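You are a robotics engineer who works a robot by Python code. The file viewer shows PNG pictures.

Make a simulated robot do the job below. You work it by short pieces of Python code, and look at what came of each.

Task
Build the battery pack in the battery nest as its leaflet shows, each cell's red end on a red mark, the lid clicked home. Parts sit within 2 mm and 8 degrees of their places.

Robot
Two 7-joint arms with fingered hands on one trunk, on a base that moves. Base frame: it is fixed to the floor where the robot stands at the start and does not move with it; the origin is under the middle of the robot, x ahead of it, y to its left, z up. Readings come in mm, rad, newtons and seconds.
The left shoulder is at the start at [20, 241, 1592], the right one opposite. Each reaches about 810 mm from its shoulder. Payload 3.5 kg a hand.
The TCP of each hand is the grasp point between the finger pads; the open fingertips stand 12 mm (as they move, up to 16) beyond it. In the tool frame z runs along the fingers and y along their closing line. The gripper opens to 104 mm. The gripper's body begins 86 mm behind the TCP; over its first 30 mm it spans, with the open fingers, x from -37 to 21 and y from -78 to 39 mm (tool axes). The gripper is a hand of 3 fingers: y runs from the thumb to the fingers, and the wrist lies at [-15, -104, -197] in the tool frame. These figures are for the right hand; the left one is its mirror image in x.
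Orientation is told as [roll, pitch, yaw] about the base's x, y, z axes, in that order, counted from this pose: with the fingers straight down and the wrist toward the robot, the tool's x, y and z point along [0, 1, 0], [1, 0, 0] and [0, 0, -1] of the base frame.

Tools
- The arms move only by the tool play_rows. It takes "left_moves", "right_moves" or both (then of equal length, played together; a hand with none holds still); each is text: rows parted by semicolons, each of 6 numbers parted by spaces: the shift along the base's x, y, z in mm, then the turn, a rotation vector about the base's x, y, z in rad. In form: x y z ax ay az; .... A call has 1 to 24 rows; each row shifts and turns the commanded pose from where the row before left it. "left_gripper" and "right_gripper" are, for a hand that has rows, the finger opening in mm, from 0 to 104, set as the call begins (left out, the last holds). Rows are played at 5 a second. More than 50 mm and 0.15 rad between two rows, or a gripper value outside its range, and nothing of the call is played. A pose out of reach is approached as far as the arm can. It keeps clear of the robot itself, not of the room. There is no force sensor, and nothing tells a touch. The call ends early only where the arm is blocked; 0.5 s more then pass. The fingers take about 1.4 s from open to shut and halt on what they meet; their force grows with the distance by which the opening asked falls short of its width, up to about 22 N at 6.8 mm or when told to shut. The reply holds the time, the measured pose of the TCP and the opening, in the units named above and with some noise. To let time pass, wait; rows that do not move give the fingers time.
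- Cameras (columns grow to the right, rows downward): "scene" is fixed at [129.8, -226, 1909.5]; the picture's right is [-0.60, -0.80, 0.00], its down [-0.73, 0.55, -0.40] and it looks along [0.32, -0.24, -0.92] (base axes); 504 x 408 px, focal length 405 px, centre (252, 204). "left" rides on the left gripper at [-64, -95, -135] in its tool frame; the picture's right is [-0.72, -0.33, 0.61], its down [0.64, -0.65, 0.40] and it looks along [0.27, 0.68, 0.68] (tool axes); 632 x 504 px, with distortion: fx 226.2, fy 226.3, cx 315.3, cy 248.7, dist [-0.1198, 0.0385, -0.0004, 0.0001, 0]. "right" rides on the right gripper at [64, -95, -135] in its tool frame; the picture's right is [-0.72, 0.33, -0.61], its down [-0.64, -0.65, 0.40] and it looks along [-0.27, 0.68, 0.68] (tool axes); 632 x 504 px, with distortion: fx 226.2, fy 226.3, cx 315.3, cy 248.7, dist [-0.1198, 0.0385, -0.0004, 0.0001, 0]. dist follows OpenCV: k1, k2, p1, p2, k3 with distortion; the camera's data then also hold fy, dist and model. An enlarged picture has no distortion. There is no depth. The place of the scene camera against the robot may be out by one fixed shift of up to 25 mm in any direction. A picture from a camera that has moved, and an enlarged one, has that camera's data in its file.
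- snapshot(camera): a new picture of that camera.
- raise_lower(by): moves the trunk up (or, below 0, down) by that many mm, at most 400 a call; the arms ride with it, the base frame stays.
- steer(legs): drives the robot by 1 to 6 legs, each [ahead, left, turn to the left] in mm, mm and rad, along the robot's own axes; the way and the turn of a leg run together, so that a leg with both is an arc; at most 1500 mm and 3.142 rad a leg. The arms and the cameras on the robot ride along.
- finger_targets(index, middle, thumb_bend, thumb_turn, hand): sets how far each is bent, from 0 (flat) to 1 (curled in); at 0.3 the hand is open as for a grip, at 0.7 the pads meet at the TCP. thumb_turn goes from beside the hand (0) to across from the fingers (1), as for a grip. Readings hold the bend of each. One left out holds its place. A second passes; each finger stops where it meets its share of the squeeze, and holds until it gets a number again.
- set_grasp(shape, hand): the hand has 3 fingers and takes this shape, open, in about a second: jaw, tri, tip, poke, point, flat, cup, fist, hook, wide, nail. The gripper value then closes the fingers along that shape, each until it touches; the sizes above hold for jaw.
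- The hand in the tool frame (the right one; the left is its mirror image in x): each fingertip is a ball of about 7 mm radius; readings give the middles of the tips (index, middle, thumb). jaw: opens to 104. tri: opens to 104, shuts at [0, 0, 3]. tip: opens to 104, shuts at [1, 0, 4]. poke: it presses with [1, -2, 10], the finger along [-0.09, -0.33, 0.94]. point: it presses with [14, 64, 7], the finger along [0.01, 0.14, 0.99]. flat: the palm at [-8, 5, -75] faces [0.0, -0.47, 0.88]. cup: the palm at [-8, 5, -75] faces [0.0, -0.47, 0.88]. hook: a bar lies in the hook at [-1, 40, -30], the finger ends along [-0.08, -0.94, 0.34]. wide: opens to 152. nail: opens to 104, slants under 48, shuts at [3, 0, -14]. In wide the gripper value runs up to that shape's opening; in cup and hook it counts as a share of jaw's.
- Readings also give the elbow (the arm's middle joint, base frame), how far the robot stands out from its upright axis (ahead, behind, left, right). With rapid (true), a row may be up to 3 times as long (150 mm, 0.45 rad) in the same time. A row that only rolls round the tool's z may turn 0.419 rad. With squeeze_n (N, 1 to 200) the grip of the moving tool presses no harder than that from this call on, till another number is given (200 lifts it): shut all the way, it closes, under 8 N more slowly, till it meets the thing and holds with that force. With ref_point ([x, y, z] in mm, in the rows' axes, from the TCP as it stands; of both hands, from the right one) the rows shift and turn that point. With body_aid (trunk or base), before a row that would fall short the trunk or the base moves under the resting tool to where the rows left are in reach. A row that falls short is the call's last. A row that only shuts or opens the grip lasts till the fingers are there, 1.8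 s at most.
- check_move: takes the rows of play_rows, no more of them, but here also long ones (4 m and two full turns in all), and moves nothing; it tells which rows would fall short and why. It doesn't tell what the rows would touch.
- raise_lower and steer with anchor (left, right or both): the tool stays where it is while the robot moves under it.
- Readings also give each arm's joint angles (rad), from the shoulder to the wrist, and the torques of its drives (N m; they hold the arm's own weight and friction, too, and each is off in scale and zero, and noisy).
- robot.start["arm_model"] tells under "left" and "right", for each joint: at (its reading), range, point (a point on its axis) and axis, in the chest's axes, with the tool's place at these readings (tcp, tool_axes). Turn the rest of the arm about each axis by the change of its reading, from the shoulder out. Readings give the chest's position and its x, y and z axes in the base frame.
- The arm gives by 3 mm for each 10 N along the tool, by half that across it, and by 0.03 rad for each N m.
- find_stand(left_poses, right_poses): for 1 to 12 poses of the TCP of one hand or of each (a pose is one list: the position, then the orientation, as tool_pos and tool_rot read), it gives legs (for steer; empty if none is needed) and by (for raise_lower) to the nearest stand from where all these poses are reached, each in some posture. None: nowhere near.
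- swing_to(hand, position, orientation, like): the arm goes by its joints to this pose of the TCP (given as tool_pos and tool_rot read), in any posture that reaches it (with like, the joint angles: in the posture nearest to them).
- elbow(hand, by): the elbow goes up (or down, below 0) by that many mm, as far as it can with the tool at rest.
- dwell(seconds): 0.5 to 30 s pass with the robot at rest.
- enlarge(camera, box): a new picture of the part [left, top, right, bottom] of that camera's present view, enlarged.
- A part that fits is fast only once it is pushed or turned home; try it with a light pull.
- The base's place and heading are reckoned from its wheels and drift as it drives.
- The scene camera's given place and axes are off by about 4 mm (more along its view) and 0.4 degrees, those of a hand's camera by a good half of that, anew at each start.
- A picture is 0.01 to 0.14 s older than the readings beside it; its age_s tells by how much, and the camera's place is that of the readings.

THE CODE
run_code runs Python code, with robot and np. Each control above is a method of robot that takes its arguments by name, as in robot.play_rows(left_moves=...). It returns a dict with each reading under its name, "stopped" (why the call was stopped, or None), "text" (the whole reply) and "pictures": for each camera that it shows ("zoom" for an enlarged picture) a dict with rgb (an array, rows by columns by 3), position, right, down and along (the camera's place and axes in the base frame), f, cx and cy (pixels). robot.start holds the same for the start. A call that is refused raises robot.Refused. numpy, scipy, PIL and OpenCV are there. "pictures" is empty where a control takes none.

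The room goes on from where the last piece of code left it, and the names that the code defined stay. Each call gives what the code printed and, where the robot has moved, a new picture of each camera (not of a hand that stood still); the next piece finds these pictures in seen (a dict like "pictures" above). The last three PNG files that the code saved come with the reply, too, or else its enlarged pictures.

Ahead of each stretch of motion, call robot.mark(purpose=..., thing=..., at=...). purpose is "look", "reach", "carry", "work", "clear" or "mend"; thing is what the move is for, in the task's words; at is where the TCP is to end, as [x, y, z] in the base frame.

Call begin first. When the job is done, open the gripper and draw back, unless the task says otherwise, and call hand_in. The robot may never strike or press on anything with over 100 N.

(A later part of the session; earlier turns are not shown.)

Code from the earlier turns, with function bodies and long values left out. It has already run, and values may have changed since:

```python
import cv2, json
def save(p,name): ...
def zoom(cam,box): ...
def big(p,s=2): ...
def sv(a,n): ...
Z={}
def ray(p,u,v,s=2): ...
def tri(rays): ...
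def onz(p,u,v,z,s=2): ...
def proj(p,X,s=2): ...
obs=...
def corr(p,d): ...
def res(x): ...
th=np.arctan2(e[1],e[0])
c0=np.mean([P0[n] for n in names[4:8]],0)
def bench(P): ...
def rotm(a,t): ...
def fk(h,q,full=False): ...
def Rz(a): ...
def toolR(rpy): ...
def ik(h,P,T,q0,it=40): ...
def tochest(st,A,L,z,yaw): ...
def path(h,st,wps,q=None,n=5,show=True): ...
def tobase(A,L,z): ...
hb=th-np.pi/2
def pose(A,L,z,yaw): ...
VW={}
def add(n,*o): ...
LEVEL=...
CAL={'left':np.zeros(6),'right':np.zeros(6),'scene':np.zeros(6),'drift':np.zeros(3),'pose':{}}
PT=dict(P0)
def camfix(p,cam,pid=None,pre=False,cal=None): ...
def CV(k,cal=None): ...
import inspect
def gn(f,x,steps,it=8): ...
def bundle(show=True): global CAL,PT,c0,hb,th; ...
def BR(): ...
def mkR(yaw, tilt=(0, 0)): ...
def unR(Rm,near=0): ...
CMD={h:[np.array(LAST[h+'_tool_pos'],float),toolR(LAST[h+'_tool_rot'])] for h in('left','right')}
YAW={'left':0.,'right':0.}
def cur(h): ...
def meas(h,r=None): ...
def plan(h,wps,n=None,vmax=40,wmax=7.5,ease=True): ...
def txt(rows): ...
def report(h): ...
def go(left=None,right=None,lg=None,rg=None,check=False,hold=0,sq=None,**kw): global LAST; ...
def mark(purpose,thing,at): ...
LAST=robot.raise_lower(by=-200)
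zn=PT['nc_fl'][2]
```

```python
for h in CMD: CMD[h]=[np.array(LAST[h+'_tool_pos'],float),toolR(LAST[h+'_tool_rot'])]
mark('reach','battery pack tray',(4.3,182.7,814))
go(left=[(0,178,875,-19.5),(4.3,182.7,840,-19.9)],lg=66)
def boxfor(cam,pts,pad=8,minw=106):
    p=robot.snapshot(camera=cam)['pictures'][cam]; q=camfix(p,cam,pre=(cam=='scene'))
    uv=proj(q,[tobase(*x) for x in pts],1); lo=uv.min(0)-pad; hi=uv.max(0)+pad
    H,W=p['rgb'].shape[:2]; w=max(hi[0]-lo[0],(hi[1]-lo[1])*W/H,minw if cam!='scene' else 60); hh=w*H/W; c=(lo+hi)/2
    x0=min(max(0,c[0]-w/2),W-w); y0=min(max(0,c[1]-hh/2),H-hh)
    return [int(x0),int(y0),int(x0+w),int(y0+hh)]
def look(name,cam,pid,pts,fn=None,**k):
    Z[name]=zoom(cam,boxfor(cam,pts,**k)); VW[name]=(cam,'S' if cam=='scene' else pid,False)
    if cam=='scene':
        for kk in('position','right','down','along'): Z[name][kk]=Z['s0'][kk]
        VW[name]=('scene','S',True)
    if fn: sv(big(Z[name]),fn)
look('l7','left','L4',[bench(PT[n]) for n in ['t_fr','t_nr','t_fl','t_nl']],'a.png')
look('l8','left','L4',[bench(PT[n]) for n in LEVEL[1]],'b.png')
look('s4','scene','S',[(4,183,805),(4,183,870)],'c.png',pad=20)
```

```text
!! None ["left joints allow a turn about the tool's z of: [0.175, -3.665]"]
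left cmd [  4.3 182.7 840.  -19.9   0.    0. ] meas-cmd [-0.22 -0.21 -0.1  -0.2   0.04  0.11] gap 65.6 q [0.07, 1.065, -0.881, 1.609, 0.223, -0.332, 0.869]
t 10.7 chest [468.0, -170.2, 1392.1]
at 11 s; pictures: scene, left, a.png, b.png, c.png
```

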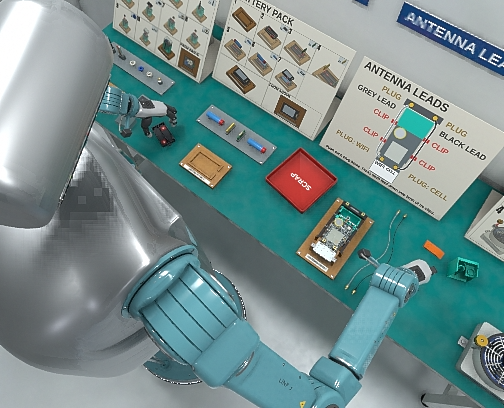

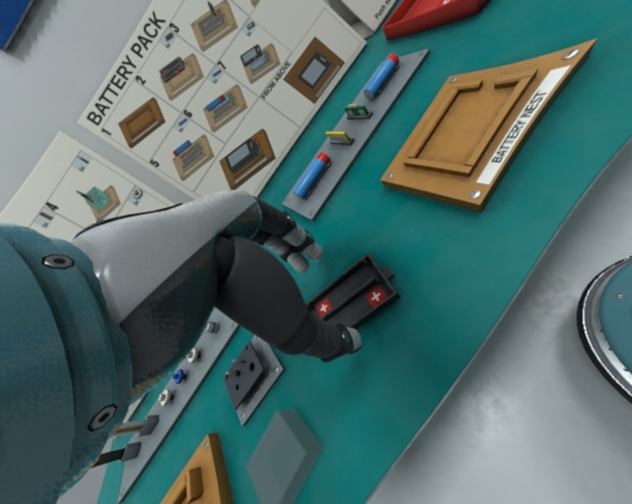

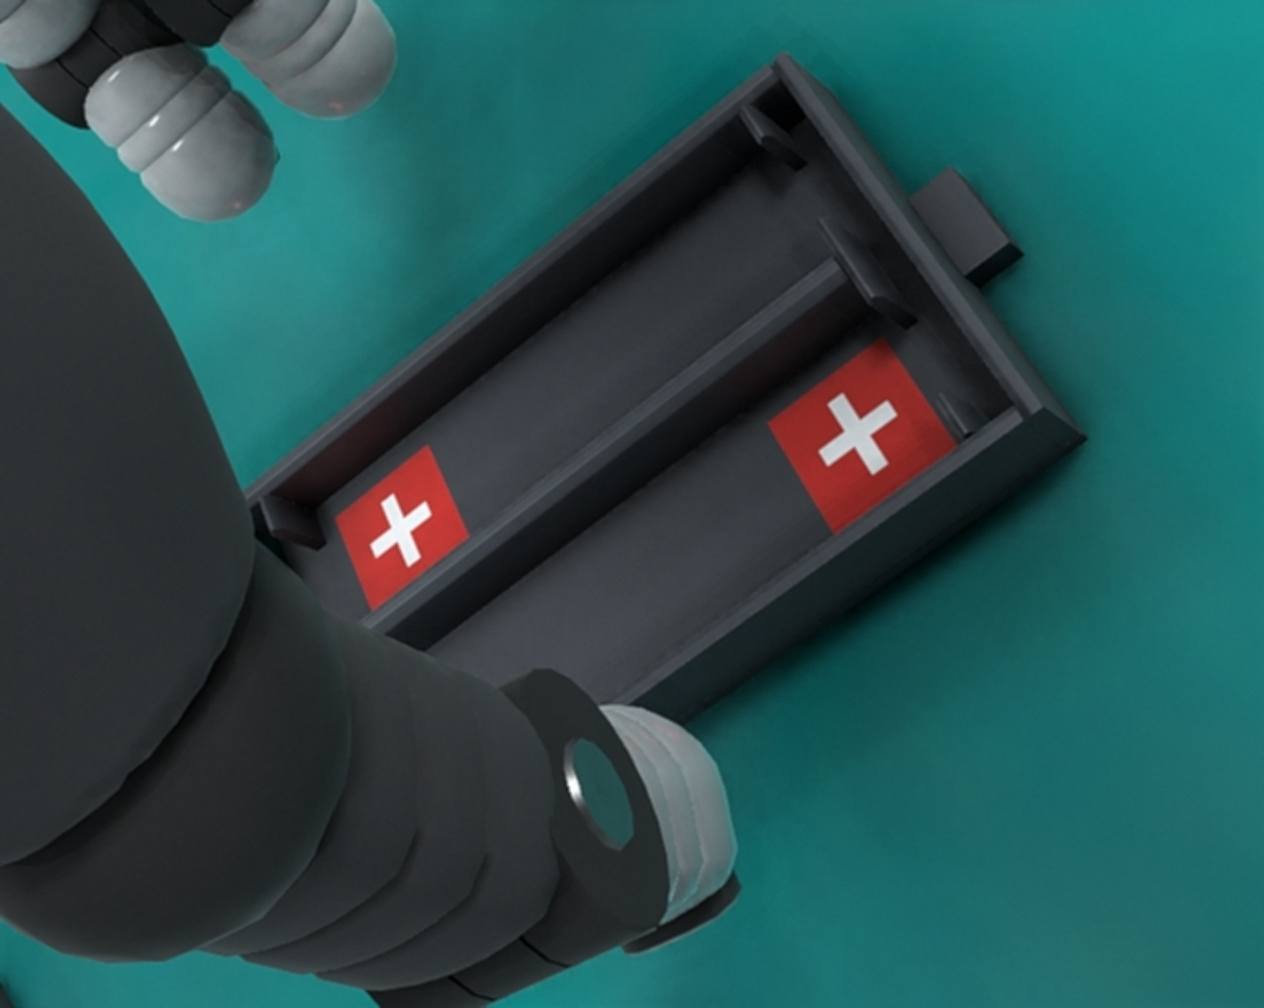

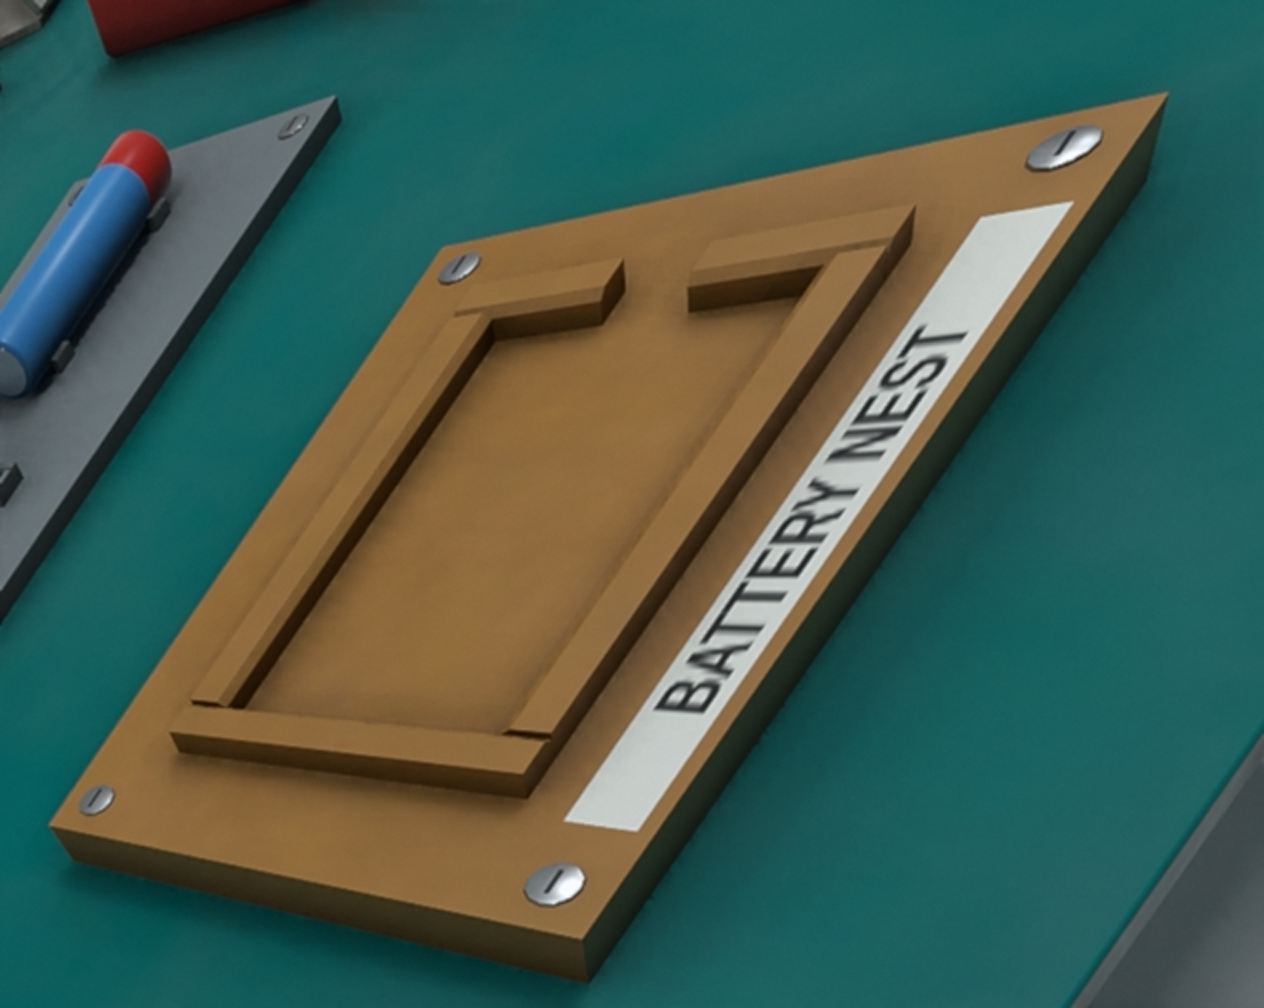

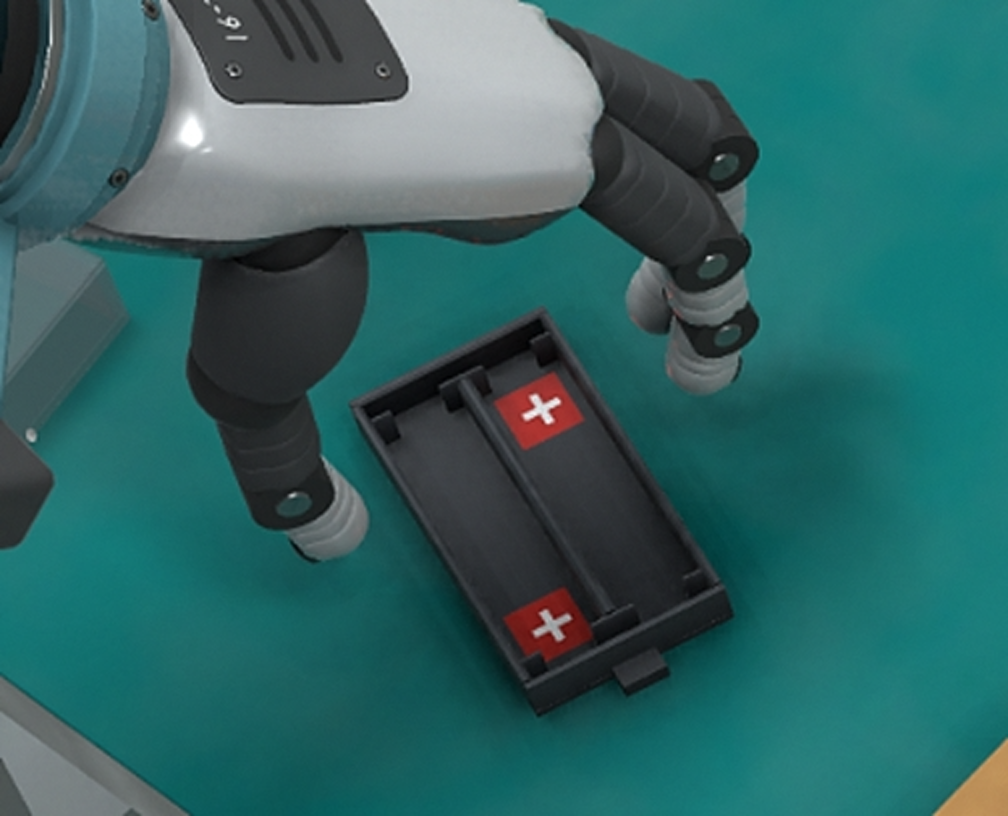

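```python
for n,u,v in [('ns_fl',96,800),('ns_fr',460,268),('ns_nr',1064,148),('ns_nl',555,885),('nc_fl',49,825),('nc_fr',443,246),('nc_nr',1169,92),('nc_nl',584,939),('ps_nr',293,126),('w_fl',169,732),('w_nl',523,774),('w_nr',915,205)]: add(n,('l8',u,v))
for n,u,v in [('plus_f',401,531),('plus_n',857,434),('t_fr',787,52),('t_nr',1047,404),('tb_nr',1087,438)]: add(n,('l7',u,v))
bundle()
for n in ['t_fr','t_nr','t_fl','t_nl','tb_nr','plus_f','plus_n','nc_fl','w_fl']: print(n,bench(PT[n]))
Pt=np.array(LAST['left_tool_pos']);Rt=toolR(LAST['left_tool_rot'])
print('cam in tool',Rt.T@(Z['l7']['position']-Pt),LAST['left_fingertips'])
tips=np.array([Pt+Rt@np.array(t) for t in LAST['left_fingertips']])
def tipsoverlay(k,h,r=None,img=None):
    r=r or LAST; Pt=np.array(r[h+'_tool_pos']);Rt=toolR(r[h+'_tool_rot'])
    c=CV(k) if VW[k][0]!=h else camfix(Z[k],h); img=big(Z[k]) if img is None else img
    for t in r[h+'_fingertips']:
        P=Pt+Rt@np.array(t); d=P-c['position']; d/=np.linalg.norm(d); a=np.cross(d,[0,0,1]);a/=np.linalg.norm(a);b=np.cross(d,a)
        pts=proj(c,[P+7*(np.cos(x)*a+np.sin(x)*b) for x in np.linspace(0,6.283,60)])
        cv2.polylines(img,[(pts*16).astype(np.int32)],True,(255,255,0),1,cv2.LINE_AA,4)
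    return img
look('l9','left','L4',[bench(t) for t in tips],None,pad=15)
sv(tipsoverlay('l9','left'),'a.png'); sv(tipsoverlay('s4','left'),'b.png')
```

```text
chi2 155.3 n 294 th 17.450595666490436 c0 [ 711.18 -477.86  813.64] sd [1.39 1.36 1.54]
left [0.21 1.24 2.71] [ 0.04 -0.56  3.45] sd [1.41 1.42 1.42] [1.17 1.14 1.22]
right [ 4.09  0.45 -0.28] [ 1.07  0.99 -1.04] sd [1.35 1.35 1.34] [1.67 1.77 1.8 ]
scene [11.18 -1.01  2.05] [-1.11 -2.94  3.66] sd [2.58 2.71 1.9 ] [2.04 1.87 1.73]
drift [-3.93 -0.22] 46.43563554178887
{'L0': [0.1, -0.1, 0.1, 0.1, -0.7, 0.3], 'L1': [0.3, -0.2, 0.0, -0.3, -0.7, -0.6], 'L2': [0.3, 0.6, -0.1, 1.3, -0.7, 0.4], 'L3': [-1.0, -0.6, -0.1, -0.1, 1.1, -0.2], 'L4': [0.6, 0.3, -0.0, -0.0, 0.1, -0.1], 'R0': [-0.1, 0.1, -0.0, 0.4, 0.6, -0.1], 'R1': [0.2, -0.2, -0.1, -0.1, -0.7, 0.2], 'R2': [-0.1, -0.1, 0.1, -0.3, 0.4, -0.1], 'R3': [-0.3, 0.2, 0.1, 0.0, 0.8, 0.1]}
t_fr [ 11.01 136.94 813.07]
t_nr [-30.67 151.98 813.08]
t_fl [ 38.64 211.86 813.06]
t_nl [ -3.14 226.86 813.07]
tb_nr [-30.33 152.22 802.15]
plus_f [ 23.58 201.01 804.01]
plus_n [-13.36 163.69 804.01]
nc_fl [ 46.92  67.98 813.42]
w_fl [ 30.07  47.97 818.7 ]
cam in tool [ -65.4   -94.05 -136.01] [[-6.2, 40.3, 3.8], [11.4, 40.9, 4.2], [-0.5, -40.1, 3.4]]
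at 11 s; pictures: a.png, b.png
```

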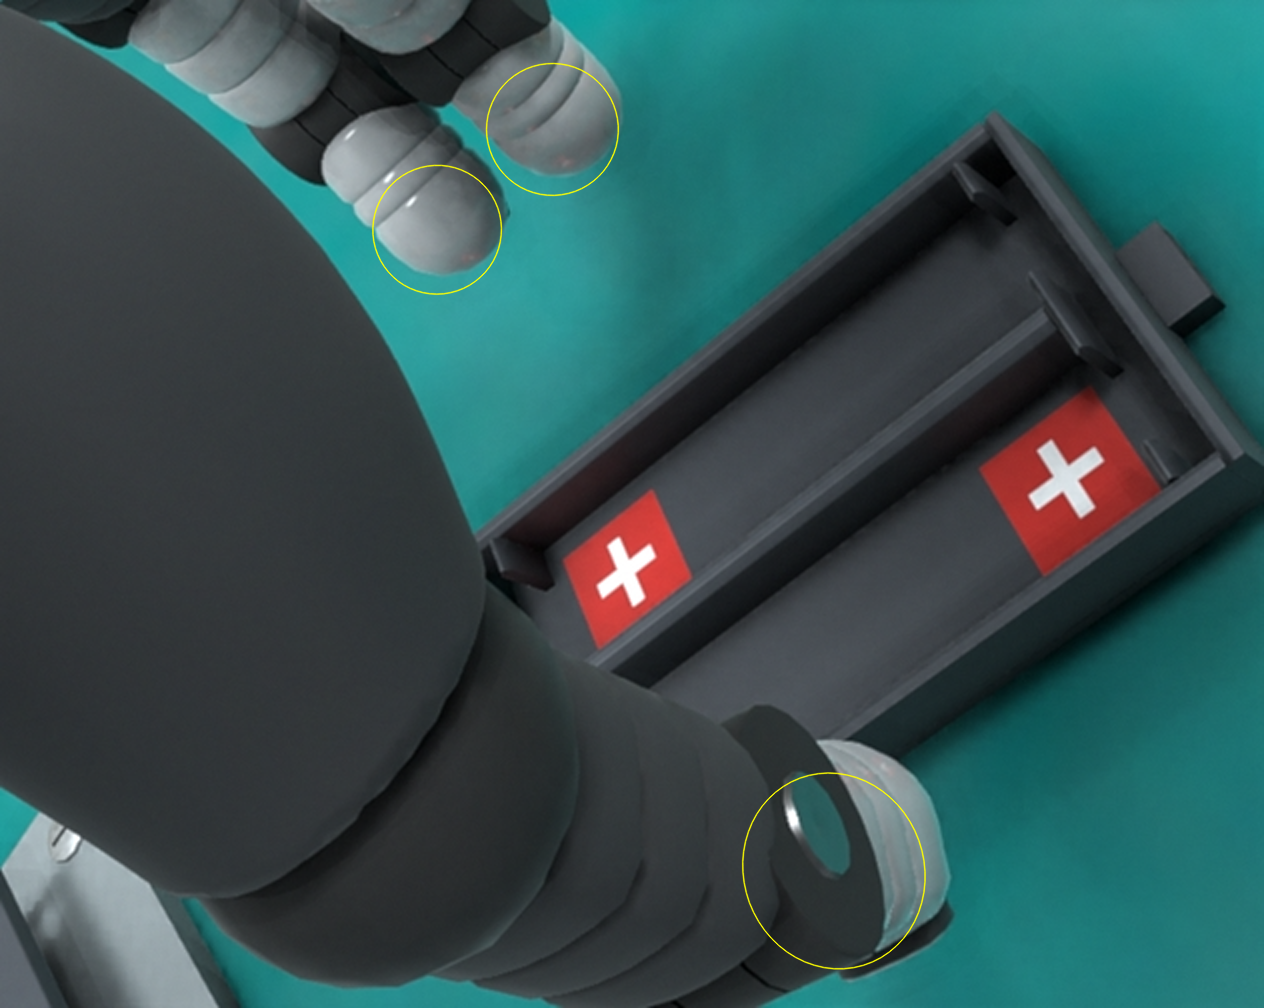

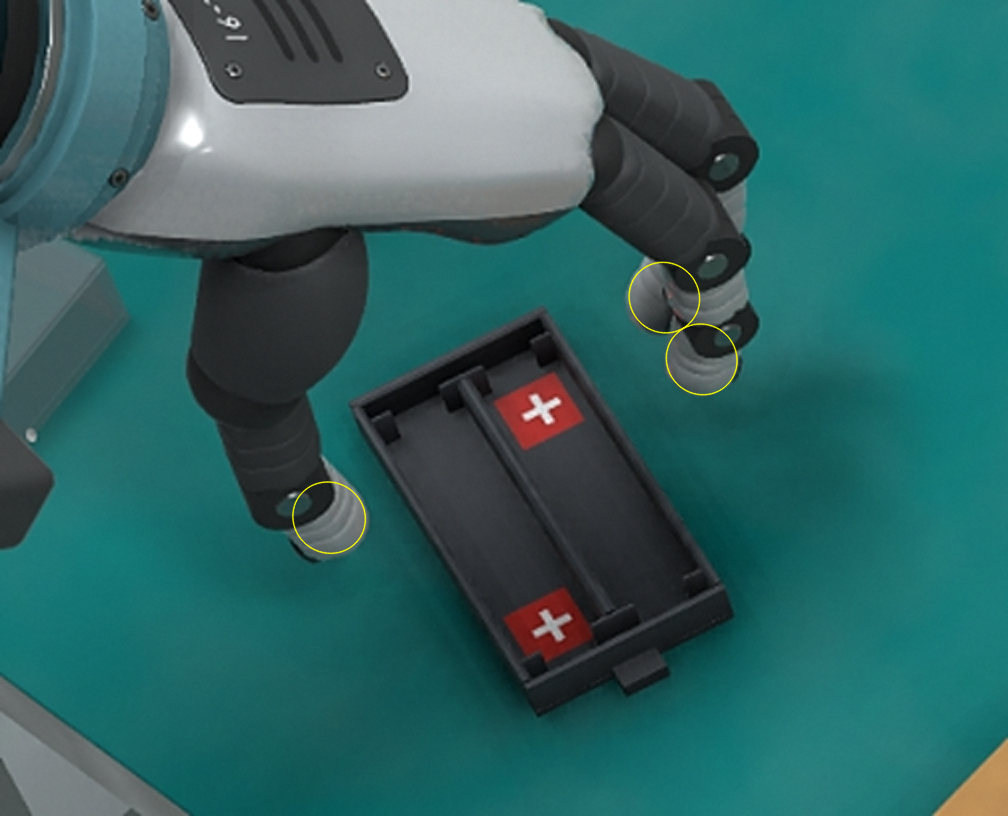

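```python
NOM={'left':(np.array([-64,-95,-135.]),),'right':(np.array([64,-95,-135.]),)}
# camera axes in the tool frame from the start readings
for h in('left','right'):
    p=robot.start['pictures'][h]; Rt=toolR(robot.start[h+'_tool_rot'])
    B=np.array([p['right'],p['down'],p['along']],float).T
    NOM[h]=(NOM[h][0],Rt.T@B); print(h,(Rt.T@B).T.round(4).tolist())
print((toolR(LAST['left_tool_rot']).T@np.array([Z['l7'][k] for k in('right','down','along')]).T).T.round(4).tolist())
def toolfromcam(k,cal=None):
    cal=cal or CAL; h=VW[k][0]; c2=dict(cal); c2[h]=np.zeros(6)
    c=camfix(Z[k],*VW[k],cal=c2); B=np.array([c['right'],c['down'],c['along']]).T
    u_,_,v_=np.linalg.svd(B@NOM[h][1].T); Rt=u_@v_
    return c['position']-Rt@NOM[h][0],Rt
def tb(k):
    P,Rt=toolfromcam(k); y,t=unR(Rt,YAW[VW[k][0]]); return np.r_[bench(P),y,t]
print(tb('l7'),meas('left'),cur('left'))
TIPS=[] # (hand view, tool-frame point, view, u, v, sigma px)
ft=LAST['left_fingertips']
TIPS+=[('l9',ft[0],'l9',555,110,5),('l9',ft[1],'l9',441,209,5),('l9',ft[0],'s4',704,357,3),('l9',ft[1],'s4',661,298,3),('l9',ft[2],'s4',332,521,4)]
src=inspect.getsource(bundle) if False else None
def bundle(show=True,sp=0.4,sr=0.0008):
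    global CAL,PT,c0,th,hb
    ns=[n for n in obs if len({VW[k][1] for k,_,_ in obs[n]})>1 or any(n in g for g in LEVEL)]
    for n in ns:
        if n not in PT:
            if len({VW[k][1] for k,_,_ in obs[n]})>1: PT[n]=tri([ray(CV(k),u,v) for k,u,v in obs[n]])[0]
            else:
                g=[g for g in LEVEL if n in g][0]; k,u,v=obs[n][0]; PT[n]=onz(CV(k),u,v,[PT[m][2] for m in g if m in PT][0])
    byv={}
    for i,n in enumerate(ns):
        for k,u,v in obs[n]: byv.setdefault(k,[]).append((i,u,v))
    pids=sorted({VW[k][1] for k in list(byv)+[t[0] for t in TIPS] if VW[k][0]!='scene'})
    byv={k:np.array(v,float) for k,v in byv.items()}
    lv=[[ns.index(n) for n in g if n in ns] for g in LEVEL]
    def unpack(x):
        cal={'left':x[:6],'right':x[6:12],'scene':x[12:18],'drift':x[18:21],'pose':{p:x[21+6*i:27+6*i] for i,p in enumerate(pids)}}
        return cal,x[21+6*len(pids):].reshape(-1,3)
    cache={}
    def ky(k,cal): return (k,cal[VW[k][0]].tobytes(),cal['pose'].get(VW[k][1],np.zeros(1)).tobytes(),cal['drift'].tobytes())
    def cv(k,cal):
        key=ky(k,cal)
        if key not in cache: cache[key]=CV(k,cal)
        return cache[key]
    def tipres(cal):
        r=[]
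        for hk,t,k,u,v,s in TIPS:
            key=('t',)+ky(hk,cal)
            if key not in cache: cache[key]=toolfromcam(hk,cal)
            P,Rt=cache[key]; r.append((proj(cv(k,cal),P+Rt@np.array(t))[0]-[u,v])/s)
        return r
    def f(x):
        cal,X=unpack(x); r=[]
        for k,a in byv.items(): r.append(((proj(cv(k,cal),X[a[:,0].astype(int)])-a[:,1:])/1.3).ravel())
        r+=tipres(cal)
        for c in('left','right'): r+=[cal[c][:3]/2.0,cal[c][3:]/0.004]
        r+=[cal['scene'][:3]/14,cal['scene'][3:]/0.006,cal['drift']/[30,30,0.05]]
        for p in pids: r+=[cal['pose'][p][:3]/sp,cal['pose'][p][3:]/sr]
        for g in lv:
            if g: r.append((X[g,2]-X[g,2].mean())/0.08)
        return np.concatenate(r)
    x0=np.r_[CAL['left'],CAL['right'],CAL['scene'],CAL['drift'],np.concatenate([CAL['pose'].get(p,np.zeros(6)) for p in pids]),np.array([PT[n] for n in ns]).ravel()]
    s6=[1e-3]*3+[1e-6]*3
    x,r,H=gn(f,x0,np.array(s6*3+[1e-3,1e-3,1e-6]+s6*len(pids)+[1e-3]*3*len(ns)))
    sd=np.sqrt(np.diag(np.linalg.inv(H)))
    CAL,X=unpack(x); PT.update(zip(ns,X))
    e=PT['ns_fl']-PT['ns_fr']+PT['ns_nl']-PT['ns_nr']+PT['nc_fl']-PT['nc_fr']+PT['nc_nl']-PT['nc_nr']; th=np.arctan2(e[1],e[0]); hb=th-np.pi/2
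    c0=np.mean([PT[n] for n in LEVEL[0]+LEVEL[1]],0)
    if show:
        print('chi2',round(r@r,1),'n',len(r)-len(x0),'th',np.degrees(th),'c0',c0,'sd',sd[21+6*len(pids):][:3])
        for i,c in enumerate(('left','right','scene')): print(c,CAL[c][:3],CAL[c][3:]*1000,'sd',sd[6*i:6*i+3],sd[6*i+3:6*i+6]*1000)
        print({p:np.r_[d[:3],d[3:]*1000].round(1).tolist() for p,d in CAL['pose'].items()})
        print('tips',np.array(tipres(CAL)).round(1).tolist())
        for k,a in byv.items():
            e=proj(CV(k),X[a[:,0].astype(int)])-a[:,1:]
            bad=[(ns[int(i)],x.round(1).tolist()) for i,x in zip(a[:,0],e) if np.linalg.norm(x)>4]
            if bad: print(k,bad)
bundle(sp=0.05,sr=0.0001); bundle()
for n in ['t_fr','t_nr','t_fl','t_nl','tb_nr','plus_f','plus_n','nc_fl','w_fl']: print(n,bench(PT[n]))
print(tb('l7'),meas('left'),cur('left'))
```

```text
left [[-0.719, -0.328, 0.6128], [0.6413, -0.6527, 0.4033], [0.2676, 0.683, 0.6797]]
right [[-0.7187, 0.3277, -0.6132], [-0.642, -0.6516, 0.4044], [-0.267, 0.6842, 0.6786]]
[[-0.7194, -0.3242, 0.6143], [0.6402, -0.6525, 0.4054], [0.2694, 0.685, 0.6768]]
[  5.43 182.46 841.27 -19.98  -0.01  -0.11] [  4.65 183.37 839.9  -20.1    0.04   0.11] [  4.87 183.58 840.   -19.9    0.     0.  ]
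chi2 715.6 n 304 th 17.377241564415847 c0 [ 711.68 -478.64  813.92] sd [0.36 0.34 0.55]
left [-0.47  0.52  3.38] [ 0.51 -0.25  5.11] sd [0.28 0.37 0.59] [0.31 0.41 0.34]
right [5.11 1.21 1.13] [ 2.34 -1.61 -0.05] sd [0.58 0.38 0.51] [0.5  0.57 0.74]
scene [ 8.17 -3.32  1.04] [-3.37 -0.31  3.54] sd [1.75 1.86 0.6 ] [1.52 1.33 0.69]
{'L0': [0.0, -0.0, 0.1, -0.1, -0.2, 0.1], 'L1': [0.0, -0.0, 0.0, 0.0, -0.1, -0.1], 'L2': [0.1, 0.2, -0.1, 0.3, -0.2, 0.0], 'L3': [-0.4, -0.1, 0.1, -0.2, 0.5, -0.3], 'L4': [0.3, -0.0, -0.1, 0.1, -0.2, 0.2], 'R0': [-0.0, 0.0, -0.0, 0.0, 0.2, -0.0], 'R1': [0.1, -0.0, 0.0, -0.1, -0.1, 0.1], 'R2': [-0.1, -0.0, 0.0, -0.1, 0.1, -0.0], 'R3': [-0.0, 0.1, -0.0, 0.0, 0.0, -0.0]}
tips [[-0.7, 1.2], [-1.0, 1.7], [-0.2, 0.5], [1.5, -0.5], [-0.2, -0.5]]
l4 [('w_nl', [1.2, 5.8]), ('w_fr', [0.0, 4.2])]
l5 [('ns_nl', [2.6, -3.4]), ('nc_nl', [2.5, -4.4]), ('w_fl', [1.7, -3.7]), ('w_nl', [1.6, -6.1])]
s1 [('t_fr', [-0.4, 4.5])]
chi2 213.5 n 304 th 17.435808534976573 c0 [ 712.   -478.93  813.38] sd [0.5  0.48 0.69]
left [-0.79  1.22  3.67] [ 0.65 -0.21  4.09] sd [0.32 0.42 0.74] [0.89 0.89 0.91]
right [ 4.08 -0.25 -0.04] [ 0.69  0.86 -0.25] sd [0.95 0.85 0.76] [1.32 1.45 1.48]
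scene [10.28 -1.51  1.87] [-1.33 -2.73  4.47] sd [2.04 2.18 1.  ] [1.76 1.59 1.31]
{'L0': [0.0, -0.1, 0.1, -0.1, -0.6, 0.3], 'L1': [0.2, -0.2, 0.1, -0.2, -0.4, -0.6], 'L2': [0.4, 0.6, -0.1, 1.0, -0.6, 0.3], 'L3': [-1.0, -0.7, -0.1, -0.2, 0.9, -0.1], 'L4': [0.7, 0.2, -0.1, -0.1, -0.0, 0.1], 'R0': [-0.0, 0.1, -0.1, 0.3, 0.5, -0.1], 'R1': [0.2, -0.2, -0.1, -0.2, -0.5, 0.2], 'R2': [-0.1, -0.1, 0.1, -0.2, 0.3, -0.1], 'R3': [-0.2, 0.3, 0.1, 0.1, 0.4, 0.0]}
tips [[-0.1, -0.0], [-0.5, 0.5], [-0.5, 0.7], [1.3, -0.2], [-0.4, -0.4]]
t_fr [ 11.08 137.   812.92]
t_nr [-30.62 152.08 812.92]
t_fl [ 38.76 211.92 812.9 ]
t_nl [ -3.02 226.96 812.91]
tb_nr [-30.27 152.32 801.98]
plus_f [ 23.7  201.1  803.84]
plus_n [-13.28 163.78 803.84]
nc_fl [ 46.95  67.99 813.29]
w_fl [ 30.09  47.98 818.56]
[  4.16 182.08 841.24 -19.96  -0.01  -0.11] [  3.33 182.9  839.9  -20.08   0.04   0.11] [  3.55 183.12 840.   -19.89   0.     0.  ]
at 11 s; pictures: none, as the robot has not moved
```

```python
go(left=[(3.8,182.6,813.9,-19.9)],vmax=12)
look('l10','left','L5',[(4,182,805),(30,140,810),(-30,150,810),(30,215,810)],None,pad=10)
print(tb('l10'))
go(left=[cur('left')],lg=0,sq=10)
print(LAST['left_fingertips'],LAST['left_bend'])
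look('l11','left','L6',[(4,182,805),(30,140,810),(-30,150,810),(30,215,810)],'b.png',pad=10)
sv(big(Z['l10']),'a.png')
look('s5','scene','S',[(4,183,805),(4,183,840)],'c.png',pad=20)
print(tb('l11'))
```

```text
!! None ["left joints allow a turn about the tool's z of: [5.236, -3.665]"]
left cmd [  3.8 182.6 813.9 -19.9   0.    0. ] meas-cmd [ 0.78 -0.72  0.7  -0.07  0.04  0.11] gap 66.1 q [0.084, 0.99, -0.897, 1.492, 0.209, -0.279, 0.843]
t 11.7 chest [468.1, -170.3, 1392.1]
[  5.3  182.2  815.18 -19.86  -0.06  -0.06]
!! None ["left joints allow a turn about the tool's z of: [5.236, -3.665]"]
left cmd [  3.8 182.6 813.9 -19.9   0.    0. ] meas-cmd [ 0.77 -0.4   1.   -0.07  0.04  0.11] gap 39.5 q [0.084, 0.99, -0.897, 1.494, 0.208, -0.281, 0.845]
t 13.3 chest [468.1, -170.2, 1392.1]
[[-6.3, 26.0, 3.9], [10.8, 26.4, 3.9], [-0.2, -30.5, 3.1]] [0.56, 0.55, 0.54, 1.0]
[  5.27 182.45 815.43 -19.84  -0.03  -0.07]
at 13 s; pictures: scene, left, b.png, a.png, c.png
```

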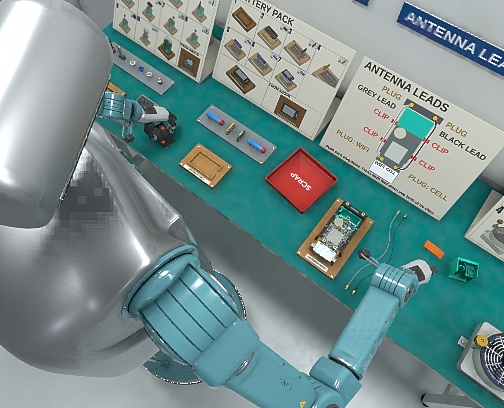

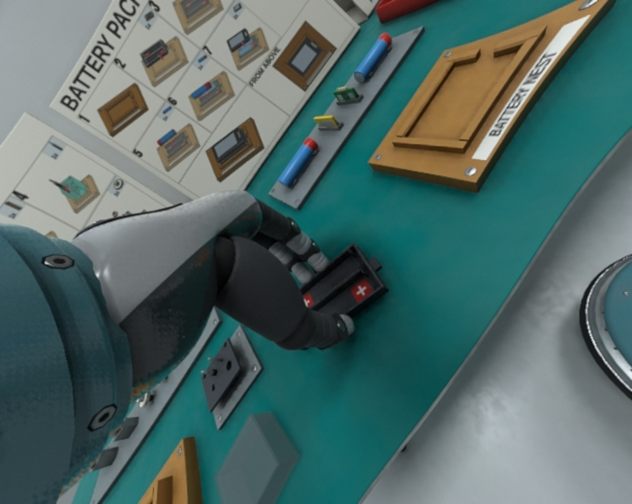

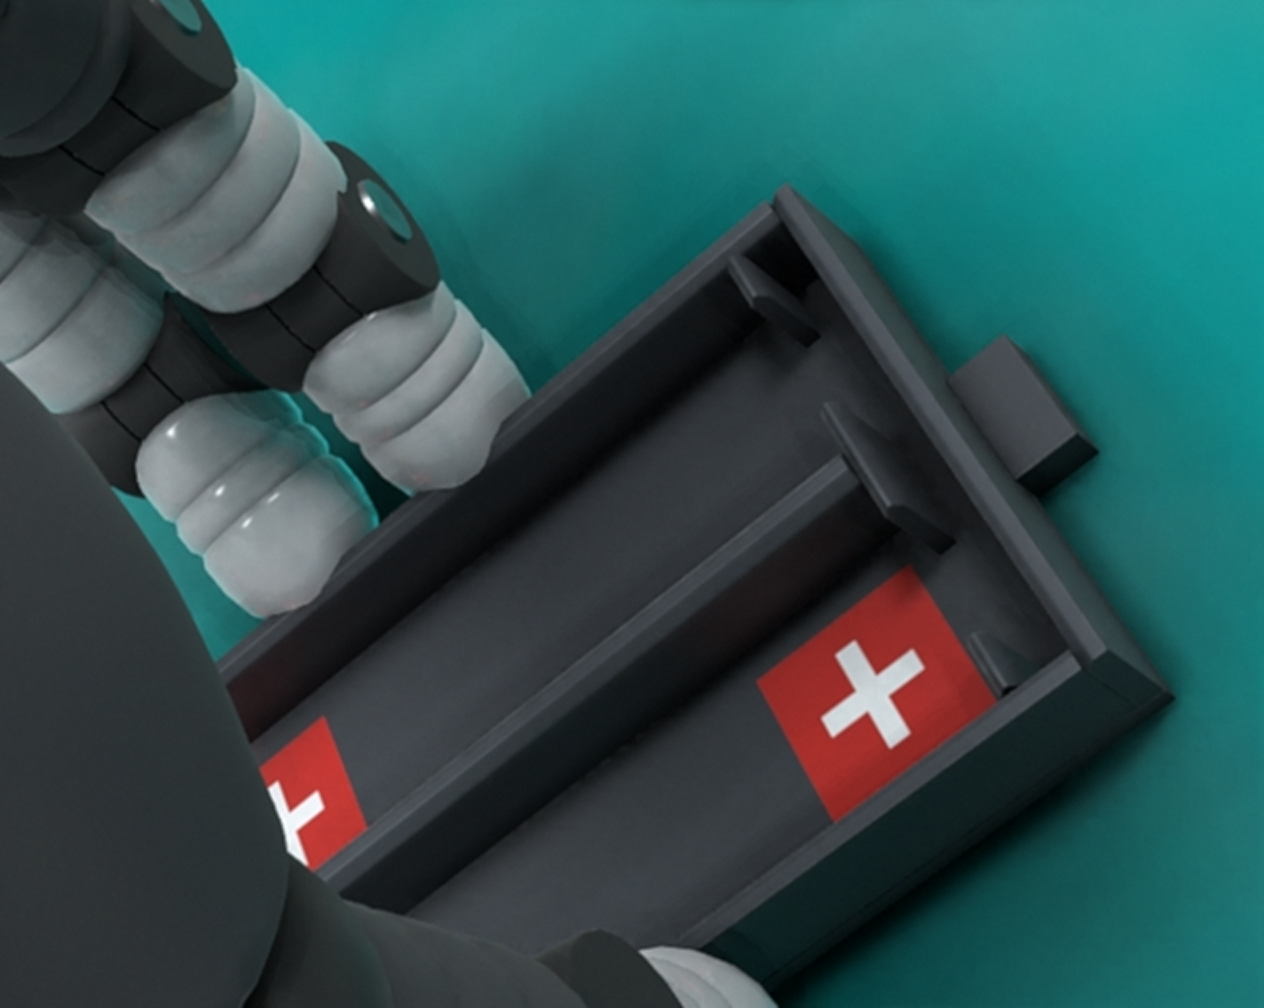

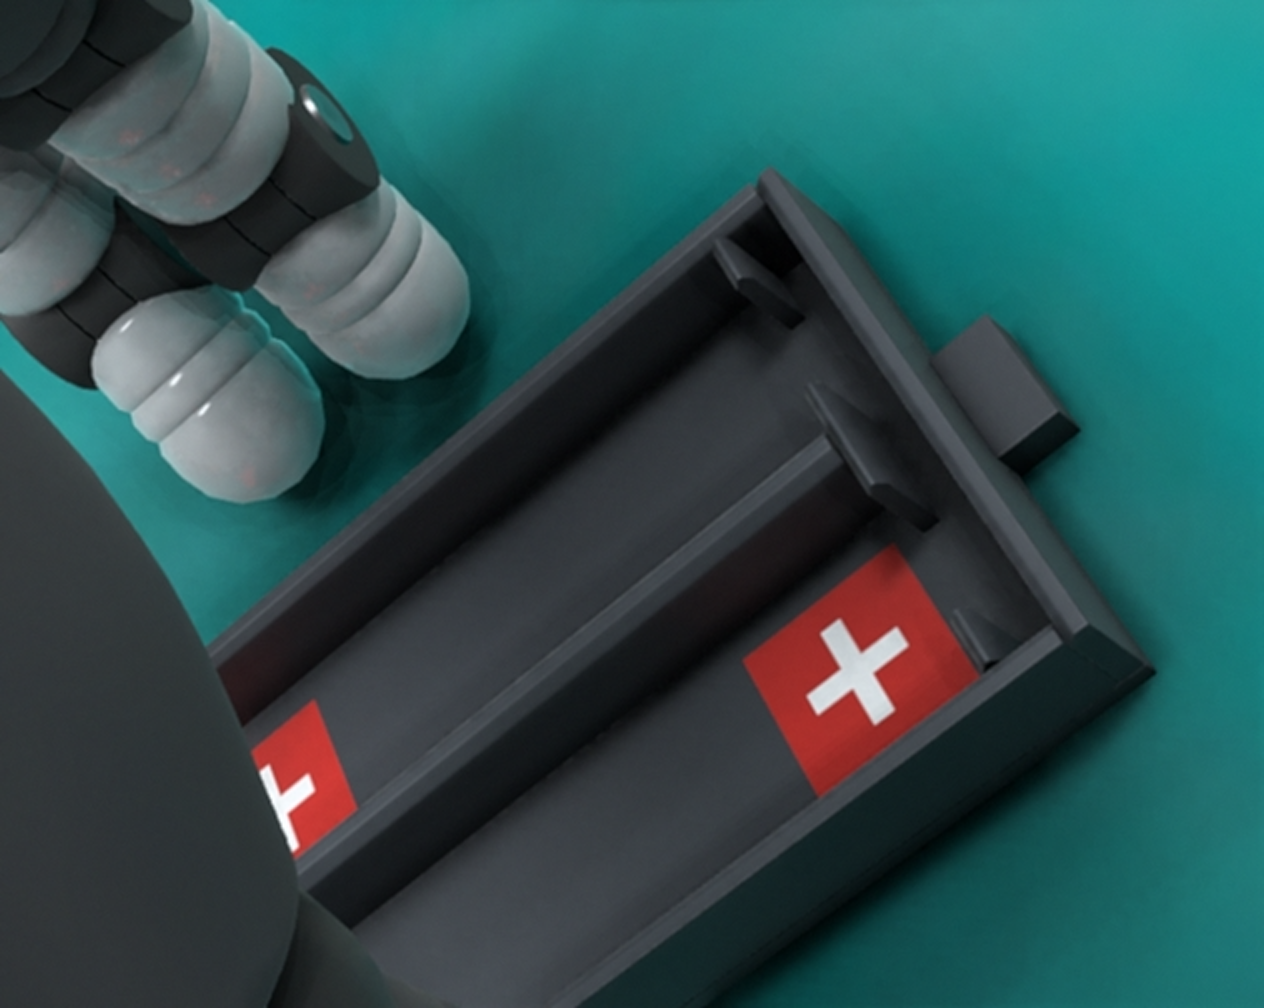

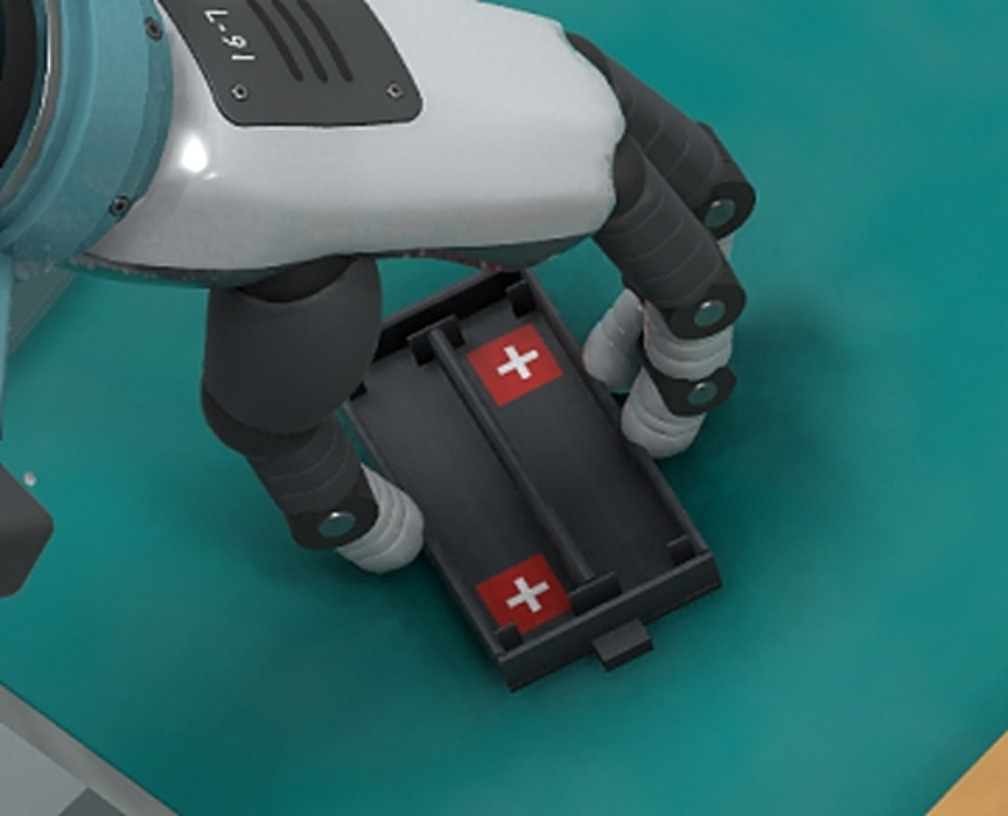

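```python
import builtins
_go=go
def go(*a,**k):
    import io,contextlib
    b=io.StringIO()
    with contextlib.redirect_stdout(b): _go(*a,**k)
    for l in b.getvalue().splitlines():
        if l.startswith('!! None') and l.count("', '")+l.count('", "')<=(1 if 'right' in l and 'left' in l else 0) and 'joints allow' in l: continue
        print(l)
mark('carry','battery pack tray',(1.9,0.9,829))
go(left=[(3.8,182,832,-19.9),(3.5,150,856,-16),(2.2,35,856,-2),(1.9,0.9,835,0)],vmax=30)
print(LAST['left_fingertips'])
look('l12','left','L7',[(47,-68,813),(-47,-68,813),(47,30,813),(-47,30,813)],'a.png',pad=4)
look('l13','left','L7',[(30,-48,818),(-30,-48,818),(25,20,825),(-30,0,818)],'b.png',pad=4)
look('s6','scene','S',[bench(PT[n]) for n in LEVEL[1]],'c.png',pad=4)
print(tb('l12'))
```

```text
left cmd [  1.9   0.9 835.    0.    0.    0. ] meas-cmd [ 1.02 -1.19  2.   -0.37  0.05 -0.4 ] gap 32.9 q [0.058, 0.504, -0.803, 1.7, -0.222, -1.005, 1.129]
t 15.6 chest [467.6, -169.5, 1391.6]
[[-5.8, 20.0, 2.5], [10.8, 20.7, 2.1], [-1.5, -15.8, 0.0]]
[  4.71  -0.58 836.58  -0.37   0.06  -0.36]
at 16 s; pictures: scene, left, a.png, b.png, c.png
```

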